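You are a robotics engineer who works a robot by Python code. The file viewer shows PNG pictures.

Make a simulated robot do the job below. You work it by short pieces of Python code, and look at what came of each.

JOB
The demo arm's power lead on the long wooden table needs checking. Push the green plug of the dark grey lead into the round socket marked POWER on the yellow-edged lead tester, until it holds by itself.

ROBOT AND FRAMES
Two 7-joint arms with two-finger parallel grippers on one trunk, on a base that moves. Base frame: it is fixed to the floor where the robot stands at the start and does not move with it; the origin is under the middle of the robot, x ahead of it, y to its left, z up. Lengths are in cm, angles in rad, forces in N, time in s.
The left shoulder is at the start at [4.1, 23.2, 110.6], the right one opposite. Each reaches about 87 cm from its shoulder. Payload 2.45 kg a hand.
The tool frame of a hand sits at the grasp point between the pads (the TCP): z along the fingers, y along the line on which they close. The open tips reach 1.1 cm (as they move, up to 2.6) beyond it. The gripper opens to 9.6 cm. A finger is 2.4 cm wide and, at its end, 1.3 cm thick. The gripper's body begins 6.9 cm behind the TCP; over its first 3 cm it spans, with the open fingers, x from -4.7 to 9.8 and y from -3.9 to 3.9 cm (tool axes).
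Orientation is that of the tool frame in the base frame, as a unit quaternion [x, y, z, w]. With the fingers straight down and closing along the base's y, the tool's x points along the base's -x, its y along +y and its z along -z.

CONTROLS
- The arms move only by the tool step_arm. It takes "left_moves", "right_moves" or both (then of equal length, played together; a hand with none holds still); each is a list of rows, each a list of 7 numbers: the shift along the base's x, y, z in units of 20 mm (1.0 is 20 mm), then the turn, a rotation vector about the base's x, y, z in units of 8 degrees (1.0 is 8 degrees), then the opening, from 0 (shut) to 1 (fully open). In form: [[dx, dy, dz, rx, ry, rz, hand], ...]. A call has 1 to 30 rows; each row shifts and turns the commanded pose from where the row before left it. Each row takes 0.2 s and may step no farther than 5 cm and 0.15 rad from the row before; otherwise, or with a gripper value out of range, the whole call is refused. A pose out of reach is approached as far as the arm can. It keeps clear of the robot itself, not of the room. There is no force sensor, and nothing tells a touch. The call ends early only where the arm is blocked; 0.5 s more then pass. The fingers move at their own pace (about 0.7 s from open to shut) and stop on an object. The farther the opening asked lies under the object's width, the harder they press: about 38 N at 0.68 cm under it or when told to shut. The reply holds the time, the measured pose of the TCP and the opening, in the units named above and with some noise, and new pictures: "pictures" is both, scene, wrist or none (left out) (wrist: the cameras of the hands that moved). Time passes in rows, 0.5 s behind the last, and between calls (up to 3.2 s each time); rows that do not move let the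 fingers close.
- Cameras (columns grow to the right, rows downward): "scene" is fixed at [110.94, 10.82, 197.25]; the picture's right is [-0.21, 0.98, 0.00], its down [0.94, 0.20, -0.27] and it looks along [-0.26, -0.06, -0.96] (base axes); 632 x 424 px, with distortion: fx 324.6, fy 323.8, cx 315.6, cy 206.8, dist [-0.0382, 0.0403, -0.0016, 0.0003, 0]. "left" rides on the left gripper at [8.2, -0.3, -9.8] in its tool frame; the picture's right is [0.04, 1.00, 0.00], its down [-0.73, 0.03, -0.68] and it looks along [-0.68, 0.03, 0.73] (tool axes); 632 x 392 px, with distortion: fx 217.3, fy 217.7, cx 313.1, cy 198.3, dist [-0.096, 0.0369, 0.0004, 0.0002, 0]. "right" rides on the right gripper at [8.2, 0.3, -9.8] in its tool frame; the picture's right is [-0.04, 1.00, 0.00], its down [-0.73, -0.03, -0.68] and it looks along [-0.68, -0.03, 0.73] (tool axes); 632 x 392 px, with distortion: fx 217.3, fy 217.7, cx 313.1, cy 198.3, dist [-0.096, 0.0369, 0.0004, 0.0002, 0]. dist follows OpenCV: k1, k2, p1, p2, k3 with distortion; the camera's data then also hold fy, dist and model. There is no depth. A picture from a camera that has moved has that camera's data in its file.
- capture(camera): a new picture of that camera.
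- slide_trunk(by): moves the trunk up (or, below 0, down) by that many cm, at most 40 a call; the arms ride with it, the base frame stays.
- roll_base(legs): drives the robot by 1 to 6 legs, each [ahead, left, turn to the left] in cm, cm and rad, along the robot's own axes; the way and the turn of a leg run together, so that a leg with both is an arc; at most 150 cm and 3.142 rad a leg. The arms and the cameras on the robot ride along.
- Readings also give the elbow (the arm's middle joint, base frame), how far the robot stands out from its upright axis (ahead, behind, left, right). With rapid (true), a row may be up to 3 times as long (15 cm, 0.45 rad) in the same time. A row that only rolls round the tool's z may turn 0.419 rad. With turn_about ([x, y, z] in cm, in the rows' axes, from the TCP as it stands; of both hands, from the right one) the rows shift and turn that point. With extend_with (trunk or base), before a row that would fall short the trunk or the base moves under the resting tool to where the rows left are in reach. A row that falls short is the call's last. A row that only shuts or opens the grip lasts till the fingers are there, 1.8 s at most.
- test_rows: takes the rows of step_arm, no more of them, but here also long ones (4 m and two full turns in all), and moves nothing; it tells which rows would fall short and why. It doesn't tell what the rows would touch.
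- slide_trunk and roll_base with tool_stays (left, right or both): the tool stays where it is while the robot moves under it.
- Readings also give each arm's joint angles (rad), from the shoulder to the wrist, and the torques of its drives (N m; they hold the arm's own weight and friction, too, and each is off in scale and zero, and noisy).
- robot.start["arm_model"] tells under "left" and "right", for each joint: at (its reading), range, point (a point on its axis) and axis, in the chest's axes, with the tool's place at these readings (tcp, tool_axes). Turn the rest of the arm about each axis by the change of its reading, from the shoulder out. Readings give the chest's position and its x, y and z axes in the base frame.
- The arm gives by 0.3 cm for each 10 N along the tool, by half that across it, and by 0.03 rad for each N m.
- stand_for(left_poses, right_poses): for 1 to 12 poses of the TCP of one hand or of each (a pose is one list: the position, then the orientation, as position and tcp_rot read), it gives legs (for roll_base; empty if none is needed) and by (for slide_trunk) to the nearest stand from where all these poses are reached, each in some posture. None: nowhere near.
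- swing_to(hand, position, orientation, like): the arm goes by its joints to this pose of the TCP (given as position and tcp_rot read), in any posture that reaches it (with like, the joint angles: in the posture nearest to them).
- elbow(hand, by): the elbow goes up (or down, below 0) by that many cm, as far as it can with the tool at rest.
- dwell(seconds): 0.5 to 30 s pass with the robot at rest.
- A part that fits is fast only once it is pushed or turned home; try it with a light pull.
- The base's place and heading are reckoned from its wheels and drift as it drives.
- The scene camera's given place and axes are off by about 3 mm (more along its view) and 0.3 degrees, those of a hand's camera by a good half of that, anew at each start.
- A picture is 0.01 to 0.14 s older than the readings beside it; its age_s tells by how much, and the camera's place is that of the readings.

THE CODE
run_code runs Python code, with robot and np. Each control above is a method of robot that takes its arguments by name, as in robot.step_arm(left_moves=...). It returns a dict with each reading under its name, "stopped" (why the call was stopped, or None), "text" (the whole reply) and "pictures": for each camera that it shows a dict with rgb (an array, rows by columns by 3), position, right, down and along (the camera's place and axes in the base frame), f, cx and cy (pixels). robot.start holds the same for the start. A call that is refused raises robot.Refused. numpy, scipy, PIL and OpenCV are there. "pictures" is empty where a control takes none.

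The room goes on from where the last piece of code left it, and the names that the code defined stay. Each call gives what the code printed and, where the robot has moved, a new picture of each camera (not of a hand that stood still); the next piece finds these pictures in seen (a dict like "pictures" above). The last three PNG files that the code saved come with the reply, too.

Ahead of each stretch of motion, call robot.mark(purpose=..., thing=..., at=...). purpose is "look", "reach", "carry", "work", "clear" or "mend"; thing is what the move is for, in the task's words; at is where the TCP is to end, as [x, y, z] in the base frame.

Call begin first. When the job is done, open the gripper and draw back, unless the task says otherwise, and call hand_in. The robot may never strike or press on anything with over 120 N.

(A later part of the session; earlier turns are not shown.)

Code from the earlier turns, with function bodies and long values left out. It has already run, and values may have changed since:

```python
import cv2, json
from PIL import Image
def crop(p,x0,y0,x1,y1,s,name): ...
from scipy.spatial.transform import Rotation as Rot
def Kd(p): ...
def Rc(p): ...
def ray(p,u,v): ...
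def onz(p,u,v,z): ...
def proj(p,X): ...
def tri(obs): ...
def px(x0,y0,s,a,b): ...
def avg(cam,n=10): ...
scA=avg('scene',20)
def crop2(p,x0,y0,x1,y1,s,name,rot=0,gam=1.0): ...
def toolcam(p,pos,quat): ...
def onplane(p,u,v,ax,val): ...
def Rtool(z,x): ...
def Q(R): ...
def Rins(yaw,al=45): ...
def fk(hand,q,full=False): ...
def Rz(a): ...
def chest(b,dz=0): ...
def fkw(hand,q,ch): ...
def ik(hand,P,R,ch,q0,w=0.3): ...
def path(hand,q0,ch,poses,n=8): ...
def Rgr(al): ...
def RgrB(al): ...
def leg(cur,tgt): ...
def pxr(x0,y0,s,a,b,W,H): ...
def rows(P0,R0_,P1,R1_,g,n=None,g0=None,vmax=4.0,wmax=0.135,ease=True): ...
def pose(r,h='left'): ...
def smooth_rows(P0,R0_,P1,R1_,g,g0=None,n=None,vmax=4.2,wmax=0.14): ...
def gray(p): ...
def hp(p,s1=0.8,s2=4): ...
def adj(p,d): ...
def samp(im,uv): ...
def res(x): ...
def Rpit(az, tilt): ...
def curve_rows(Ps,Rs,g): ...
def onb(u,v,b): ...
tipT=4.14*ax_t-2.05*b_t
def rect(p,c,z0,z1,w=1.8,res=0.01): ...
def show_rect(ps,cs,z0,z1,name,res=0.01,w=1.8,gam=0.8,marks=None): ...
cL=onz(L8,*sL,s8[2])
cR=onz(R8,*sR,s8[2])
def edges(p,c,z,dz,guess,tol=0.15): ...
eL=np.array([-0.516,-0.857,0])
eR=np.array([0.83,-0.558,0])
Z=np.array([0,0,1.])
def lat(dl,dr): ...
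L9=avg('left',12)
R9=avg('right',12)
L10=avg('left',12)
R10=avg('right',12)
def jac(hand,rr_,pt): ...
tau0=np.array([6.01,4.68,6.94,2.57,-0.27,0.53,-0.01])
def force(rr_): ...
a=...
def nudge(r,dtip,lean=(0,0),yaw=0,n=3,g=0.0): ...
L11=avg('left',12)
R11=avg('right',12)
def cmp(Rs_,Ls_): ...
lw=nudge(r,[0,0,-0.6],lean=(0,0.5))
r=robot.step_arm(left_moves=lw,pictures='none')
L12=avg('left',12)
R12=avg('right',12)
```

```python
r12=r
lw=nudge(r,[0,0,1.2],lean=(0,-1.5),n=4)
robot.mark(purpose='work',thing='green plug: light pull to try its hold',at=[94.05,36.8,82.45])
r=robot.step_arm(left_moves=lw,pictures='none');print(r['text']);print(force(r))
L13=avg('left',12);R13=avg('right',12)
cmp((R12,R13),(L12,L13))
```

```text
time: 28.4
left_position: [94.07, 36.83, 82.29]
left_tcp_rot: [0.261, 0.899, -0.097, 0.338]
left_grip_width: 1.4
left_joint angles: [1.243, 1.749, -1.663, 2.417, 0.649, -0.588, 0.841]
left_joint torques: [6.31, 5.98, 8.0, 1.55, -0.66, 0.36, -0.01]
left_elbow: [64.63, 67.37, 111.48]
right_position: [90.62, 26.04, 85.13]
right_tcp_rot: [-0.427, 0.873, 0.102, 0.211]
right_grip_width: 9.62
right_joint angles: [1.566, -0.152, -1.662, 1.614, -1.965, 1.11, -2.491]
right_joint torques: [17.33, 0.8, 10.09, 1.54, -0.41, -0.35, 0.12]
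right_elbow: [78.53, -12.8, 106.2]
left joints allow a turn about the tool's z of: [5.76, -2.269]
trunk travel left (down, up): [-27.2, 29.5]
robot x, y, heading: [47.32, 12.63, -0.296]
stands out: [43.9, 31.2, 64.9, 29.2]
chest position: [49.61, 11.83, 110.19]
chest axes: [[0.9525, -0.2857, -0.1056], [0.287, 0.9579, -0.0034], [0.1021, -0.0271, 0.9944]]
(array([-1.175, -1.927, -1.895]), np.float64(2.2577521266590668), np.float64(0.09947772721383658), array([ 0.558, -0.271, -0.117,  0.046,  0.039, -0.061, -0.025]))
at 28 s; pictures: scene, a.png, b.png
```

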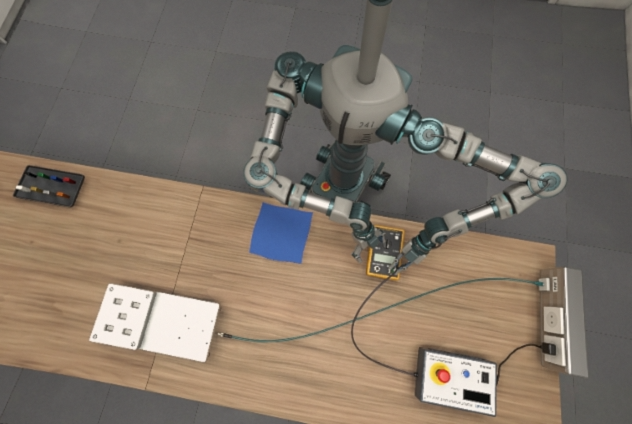

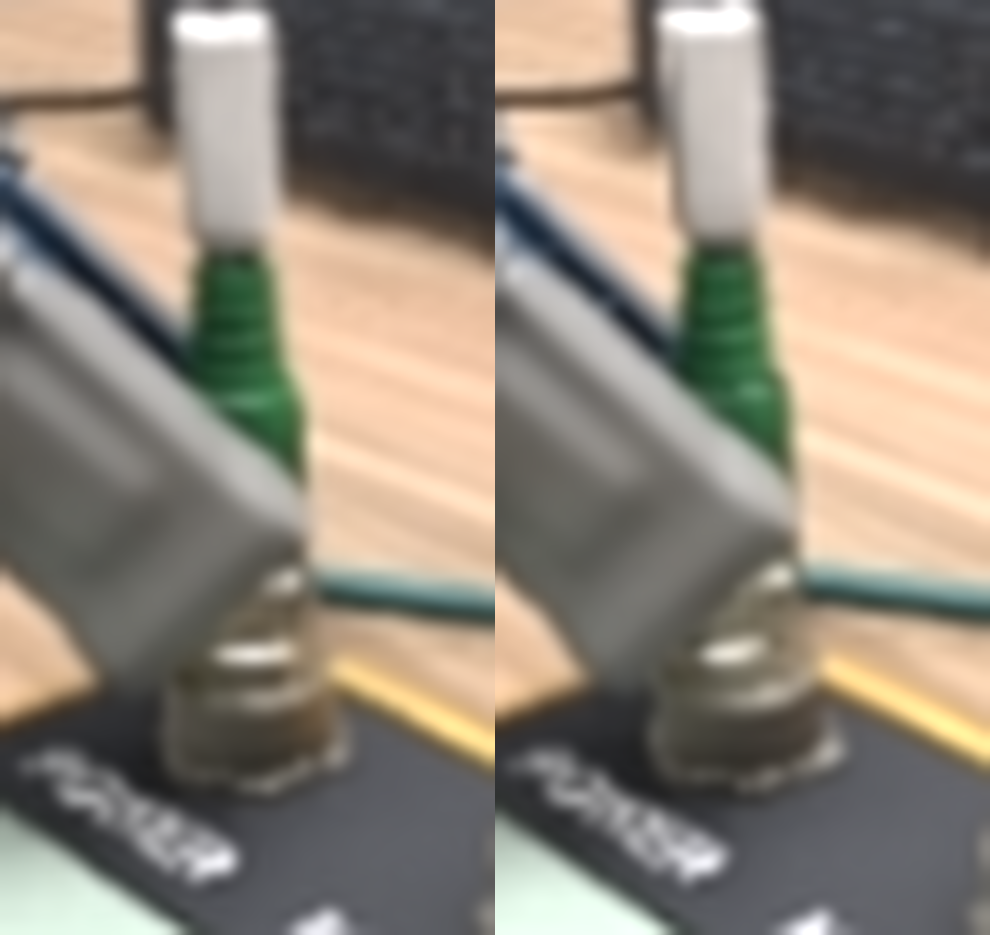

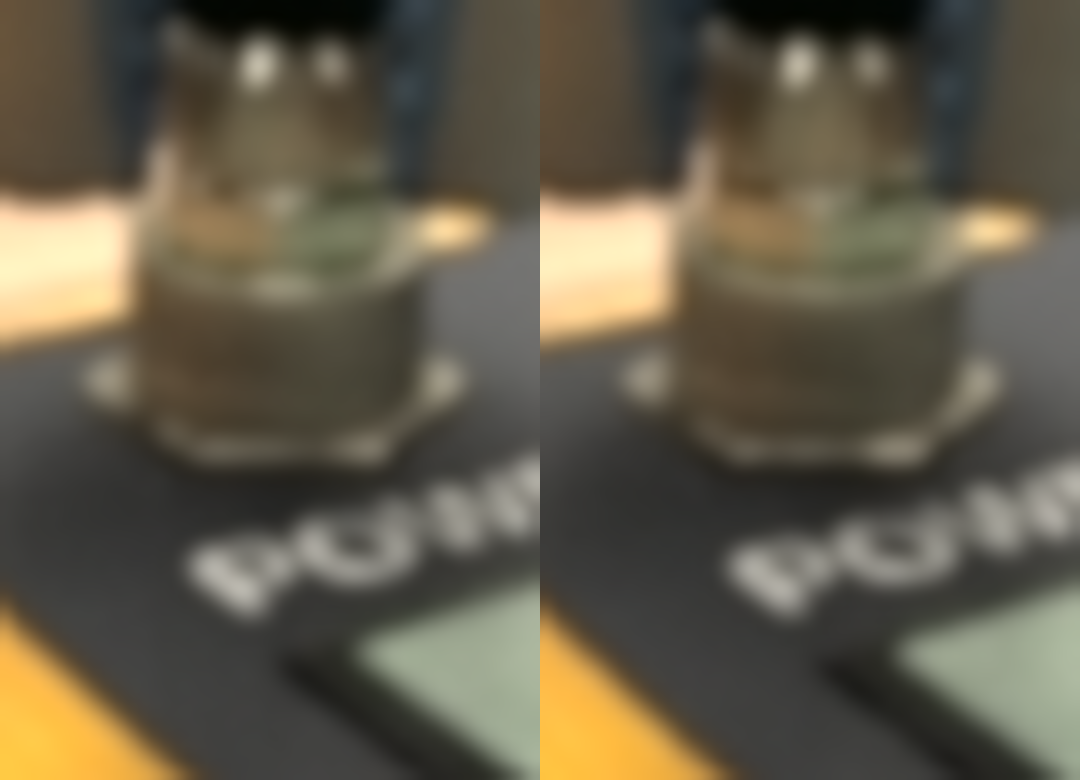

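```python
Pm,Rm=pose(r)
back=-Rm[:,2]*12+np.array([0,0,1.5])
lw=[[0,0,-0.06,0,0,0,0.2],[0,0,0,0,0,0,0.45],[0,0,0,0,0,0,0.45]]+smooth_rows(Pm,Rm,Pm+back,Rm,0.8,g0=0.45,n=6)
print(robot.test_rows(left_moves=lw)['text'])
robot.mark(purpose='clear',thing='green plug in the POWER socket',at=[float(x) for x in Pm+back])
r=robot.step_arm(left_moves=lw,pictures='none');print(r['text'])
L14=avg('left',12);R14=avg('right',12)
u_,v_=proj(L14,cL+[0,0,2])[0].astype(int);print(u_,v_)
a=np.hstack([cv2.resize(p['rgbf'][150:235,310:355].astype(np.float32),None,fx=11,fy=11,interpolation=cv2.INTER_LANCZOS4)[::-1,::-1] for p in (R13,R14)])
Image.fromarray((np.clip(a/200,0,1)*255).astype(np.uint8)).save('a.png')
crop2(L14,u_-40,max(0,v_-45),u_+40,v_+60,9,'b.png',2,0.8)
```

```text
left hand would fall short: row 6, 7, 8, 9 (row 6: joint 4 at its end (1 is at the shoulder); short by 1.1 cm and 0.0 rad; the last pose is in reach with the trunk moved by 10.0 cm; with extend_with the robot looks for a place from which the rows are in reach)
time: 30.3
left_position: [91.39, 38.8, 86.84]
left_tcp_rot: [0.261, 0.898, -0.095, 0.34]
left_grip_width: 6.04
left_joint angles: [1.211, 1.927, -1.532, 2.52, 0.871, -0.576, 0.67]
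left_joint torques: [2.87, 5.24, 6.35, 1.36, -0.09, 0.74, -0.07]
left_elbow: [59.52, 67.66, 114.76]
left hand out of reach, approached as far as the arm can: row 6 (row 6: joint 4 at its end (1 is at the shoulder); short by 0.8 cm and 0.0 rad)
right_position: [90.62, 25.99, 85.13]
right_tcp_rot: [-0.426, 0.874, 0.103, 0.211]
right_grip_width: 9.62
right_joint angles: [1.566, -0.15, -1.662, 1.614, -1.965, 1.108, -2.491]
right_joint torques: [16.21, 0.04, 9.71, 1.68, -0.31, -0.39, 0.11]
right_elbow: [78.54, -12.92, 106.21]
left joints allow a turn about the tool's z of: [5.934, -2.618]
trunk travel left (down, up): [-27.2, 29.5]
robot x, y, heading: [47.32, 12.62, -0.296]
stands out: [43.9, 31.2, 63.7, 29.2]
chest position: [49.6, 11.86, 110.21]
chest axes: [[0.9525, -0.2858, -0.1052], [0.2871, 0.9579, -0.0036], [0.1018, -0.0267, 0.9944]]
307 129
at 30 s; pictures: scene, left, a.png, b.png
```

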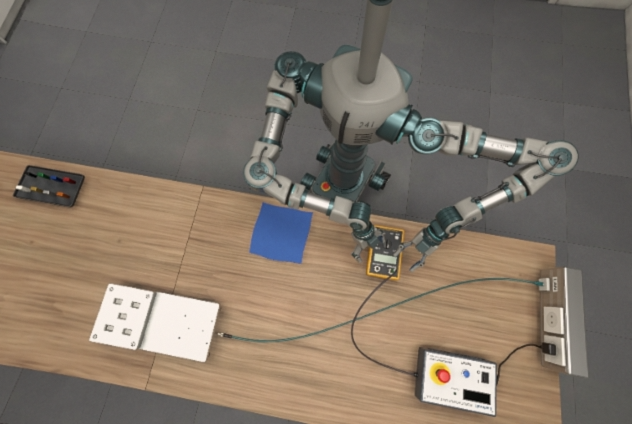

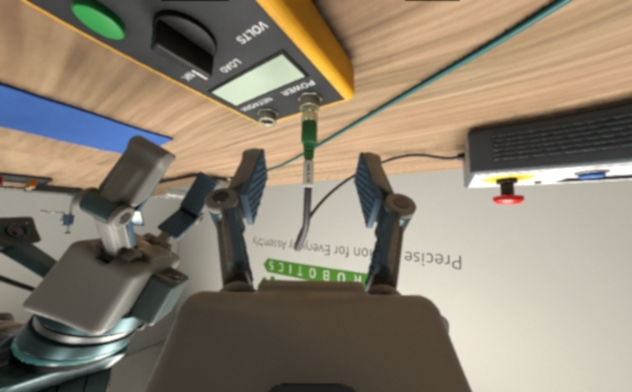

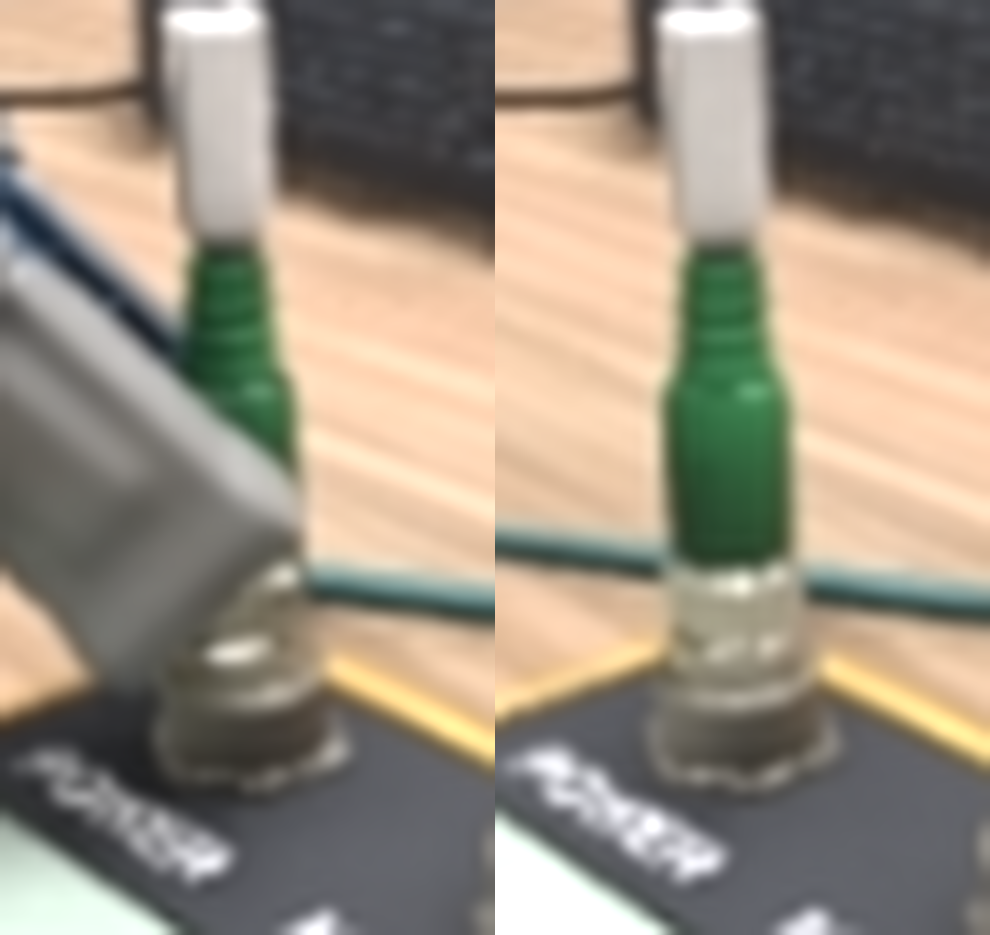

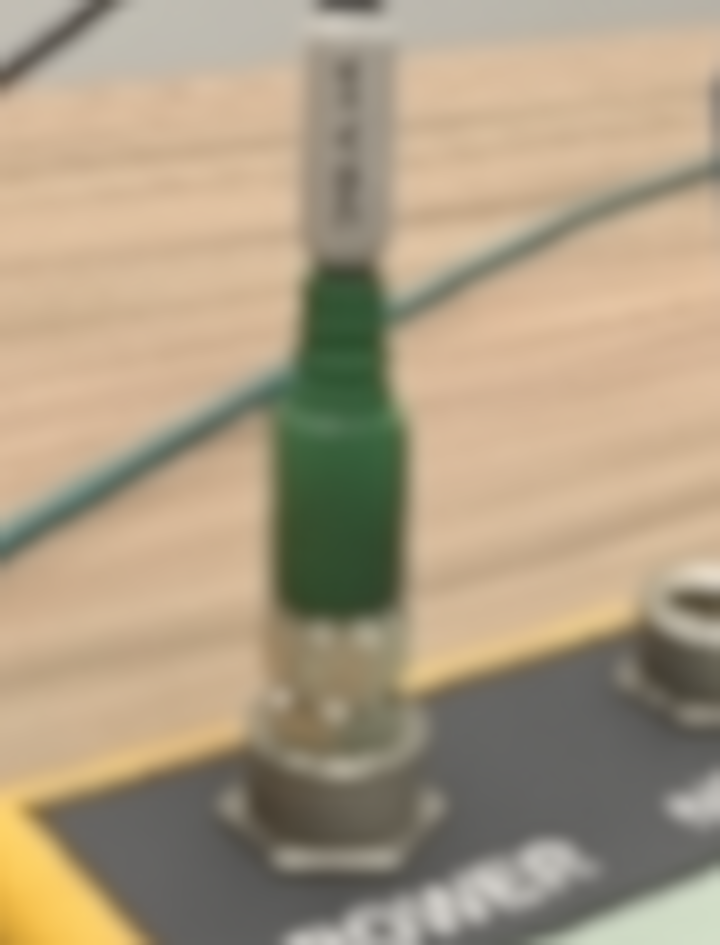

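```python
Pm,Rm=pose(r);Pq,Rq=pose(r,'right')
PL=np.array([91,49,99.]);RL=Rpit(-28,12);PR=np.array([83,13,99.]);RR=Rpit(35,12)
lw=smooth_rows(Pm,Rm,PL,RL,1.0,g0=0.63,n=8);rw=smooth_rows(Pq,Rq,PR,RR,1.0,n=8)
tt=robot.test_rows(left_moves=lw,right_moves=rw)['text'];print(tt)
if 'every row' in tt:
    robot.mark(purpose='clear',thing='green plug in the POWER socket',at=[float(x) for x in PL])
    r=robot.step_arm(left_moves=lw,right_moves=rw,pictures='none');print(r['text'])
    scE=avg('scene',10);RE=avg('right',8);LE=avg('left',8)
    u_,v_=proj(RE,cL+[0,0,2])[0].astype(int);print(u_,v_)
    crop2(RE,max(0,u_-70),max(0,v_-80),u_+70,v_+50,7,'a.png',2,0.8)
    a=np.vstack([cv2.resize(p['rgb'][195:424,190:600],None,fx=2.4,fy=2.4,interpolation=cv2.INTER_CUBIC) for p in (scA,scE)])
    Image.fromarray(a).save('b.png')
```

```text
every row is in reach
time: 32.5
left_position: [90.73, 49.05, 99.16]
left_tcp_rot: [0.241, 0.965, -0.026, 0.102]
left_grip_width: 9.41
left_joint angles: [1.187, 1.936, -0.904, 2.22, 1.799, -1.428, 0.148]
left_joint torques: [3.7, 6.45, 7.5, -1.61, 0.02, 0.21, 0.02]
left_elbow: [59.72, 66.94, 116.59]
right_position: [83.11, 12.96, 98.85]
right_tcp_rot: [-0.299, 0.948, 0.03, 0.1]
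right_grip_width: 9.62
right_joint angles: [1.824, 0.099, -1.436, 1.969, -1.552, 1.529, -2.161]
right_joint torques: [16.07, 2.82, 9.72, -0.37, -0.18, -0.15, 0.09]
right_elbow: [76.6, -21.37, 116.29]
left joints allow a turn about the tool's z of: [3.142, -3.316]
right joints allow a turn about the tool's z of: [6.283, -0.698]
trunk travel left (down, up): [-27.2, 29.5]
robot x, y, heading: [47.32, 12.63, -0.296]
stands out: [45.2, 31.2, 63.6, 29.9]
chest position: [49.52, 11.97, 110.66]
chest axes: [[0.9529, -0.2858, -0.1019], [0.2869, 0.9579, -0.0034], [0.0986, -0.026, 0.9948]]
375 186
at 33 s; pictures: scene, right, left, a.png, b.png
```

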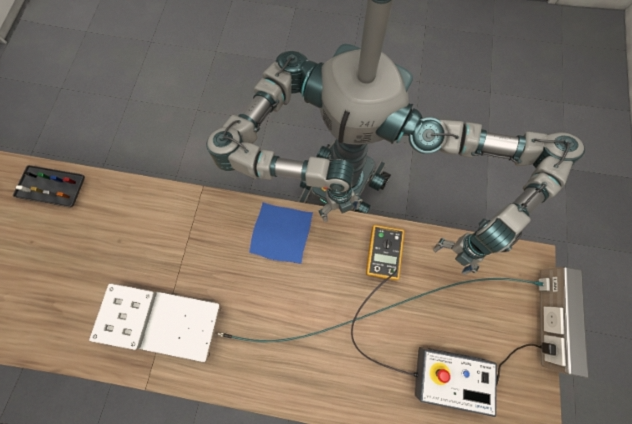

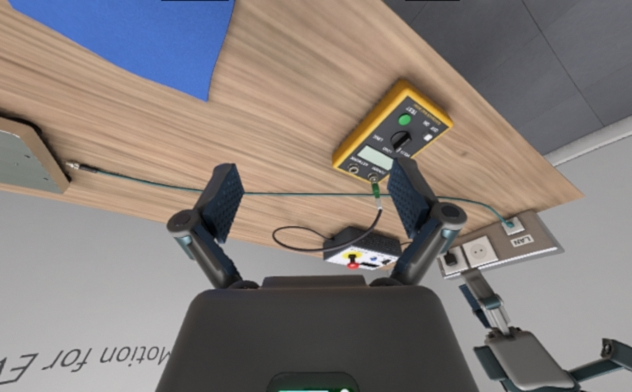

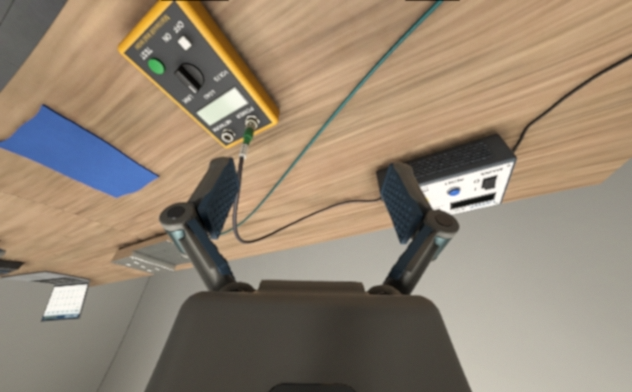

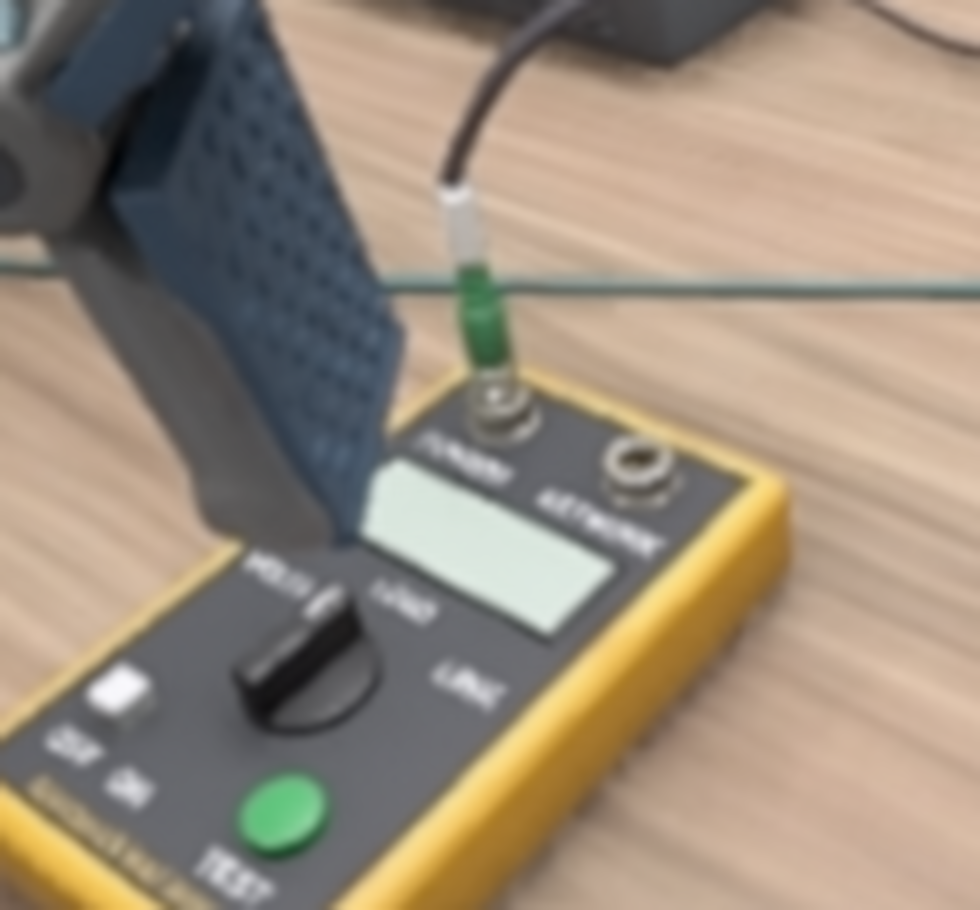

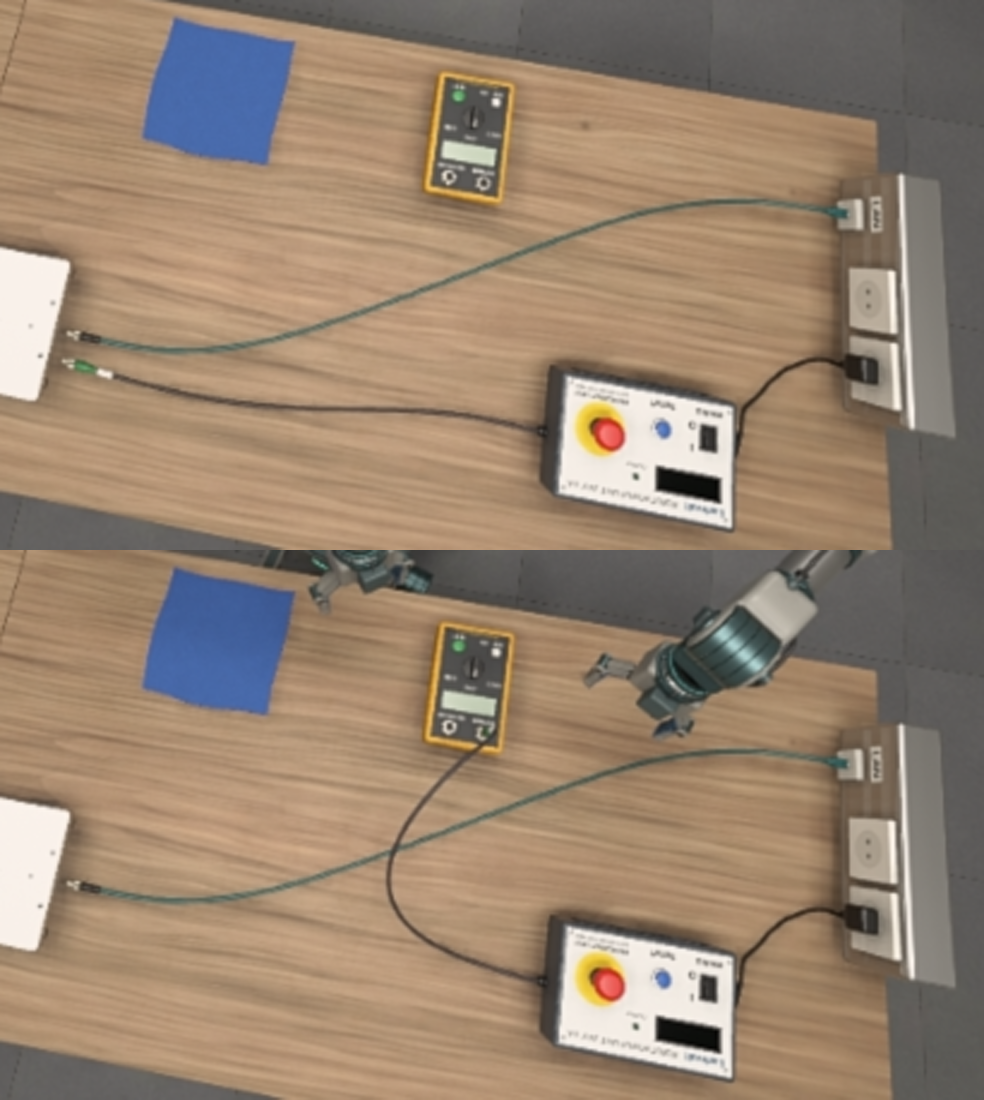

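Request:
hand_in()

```text
Handed in.
```

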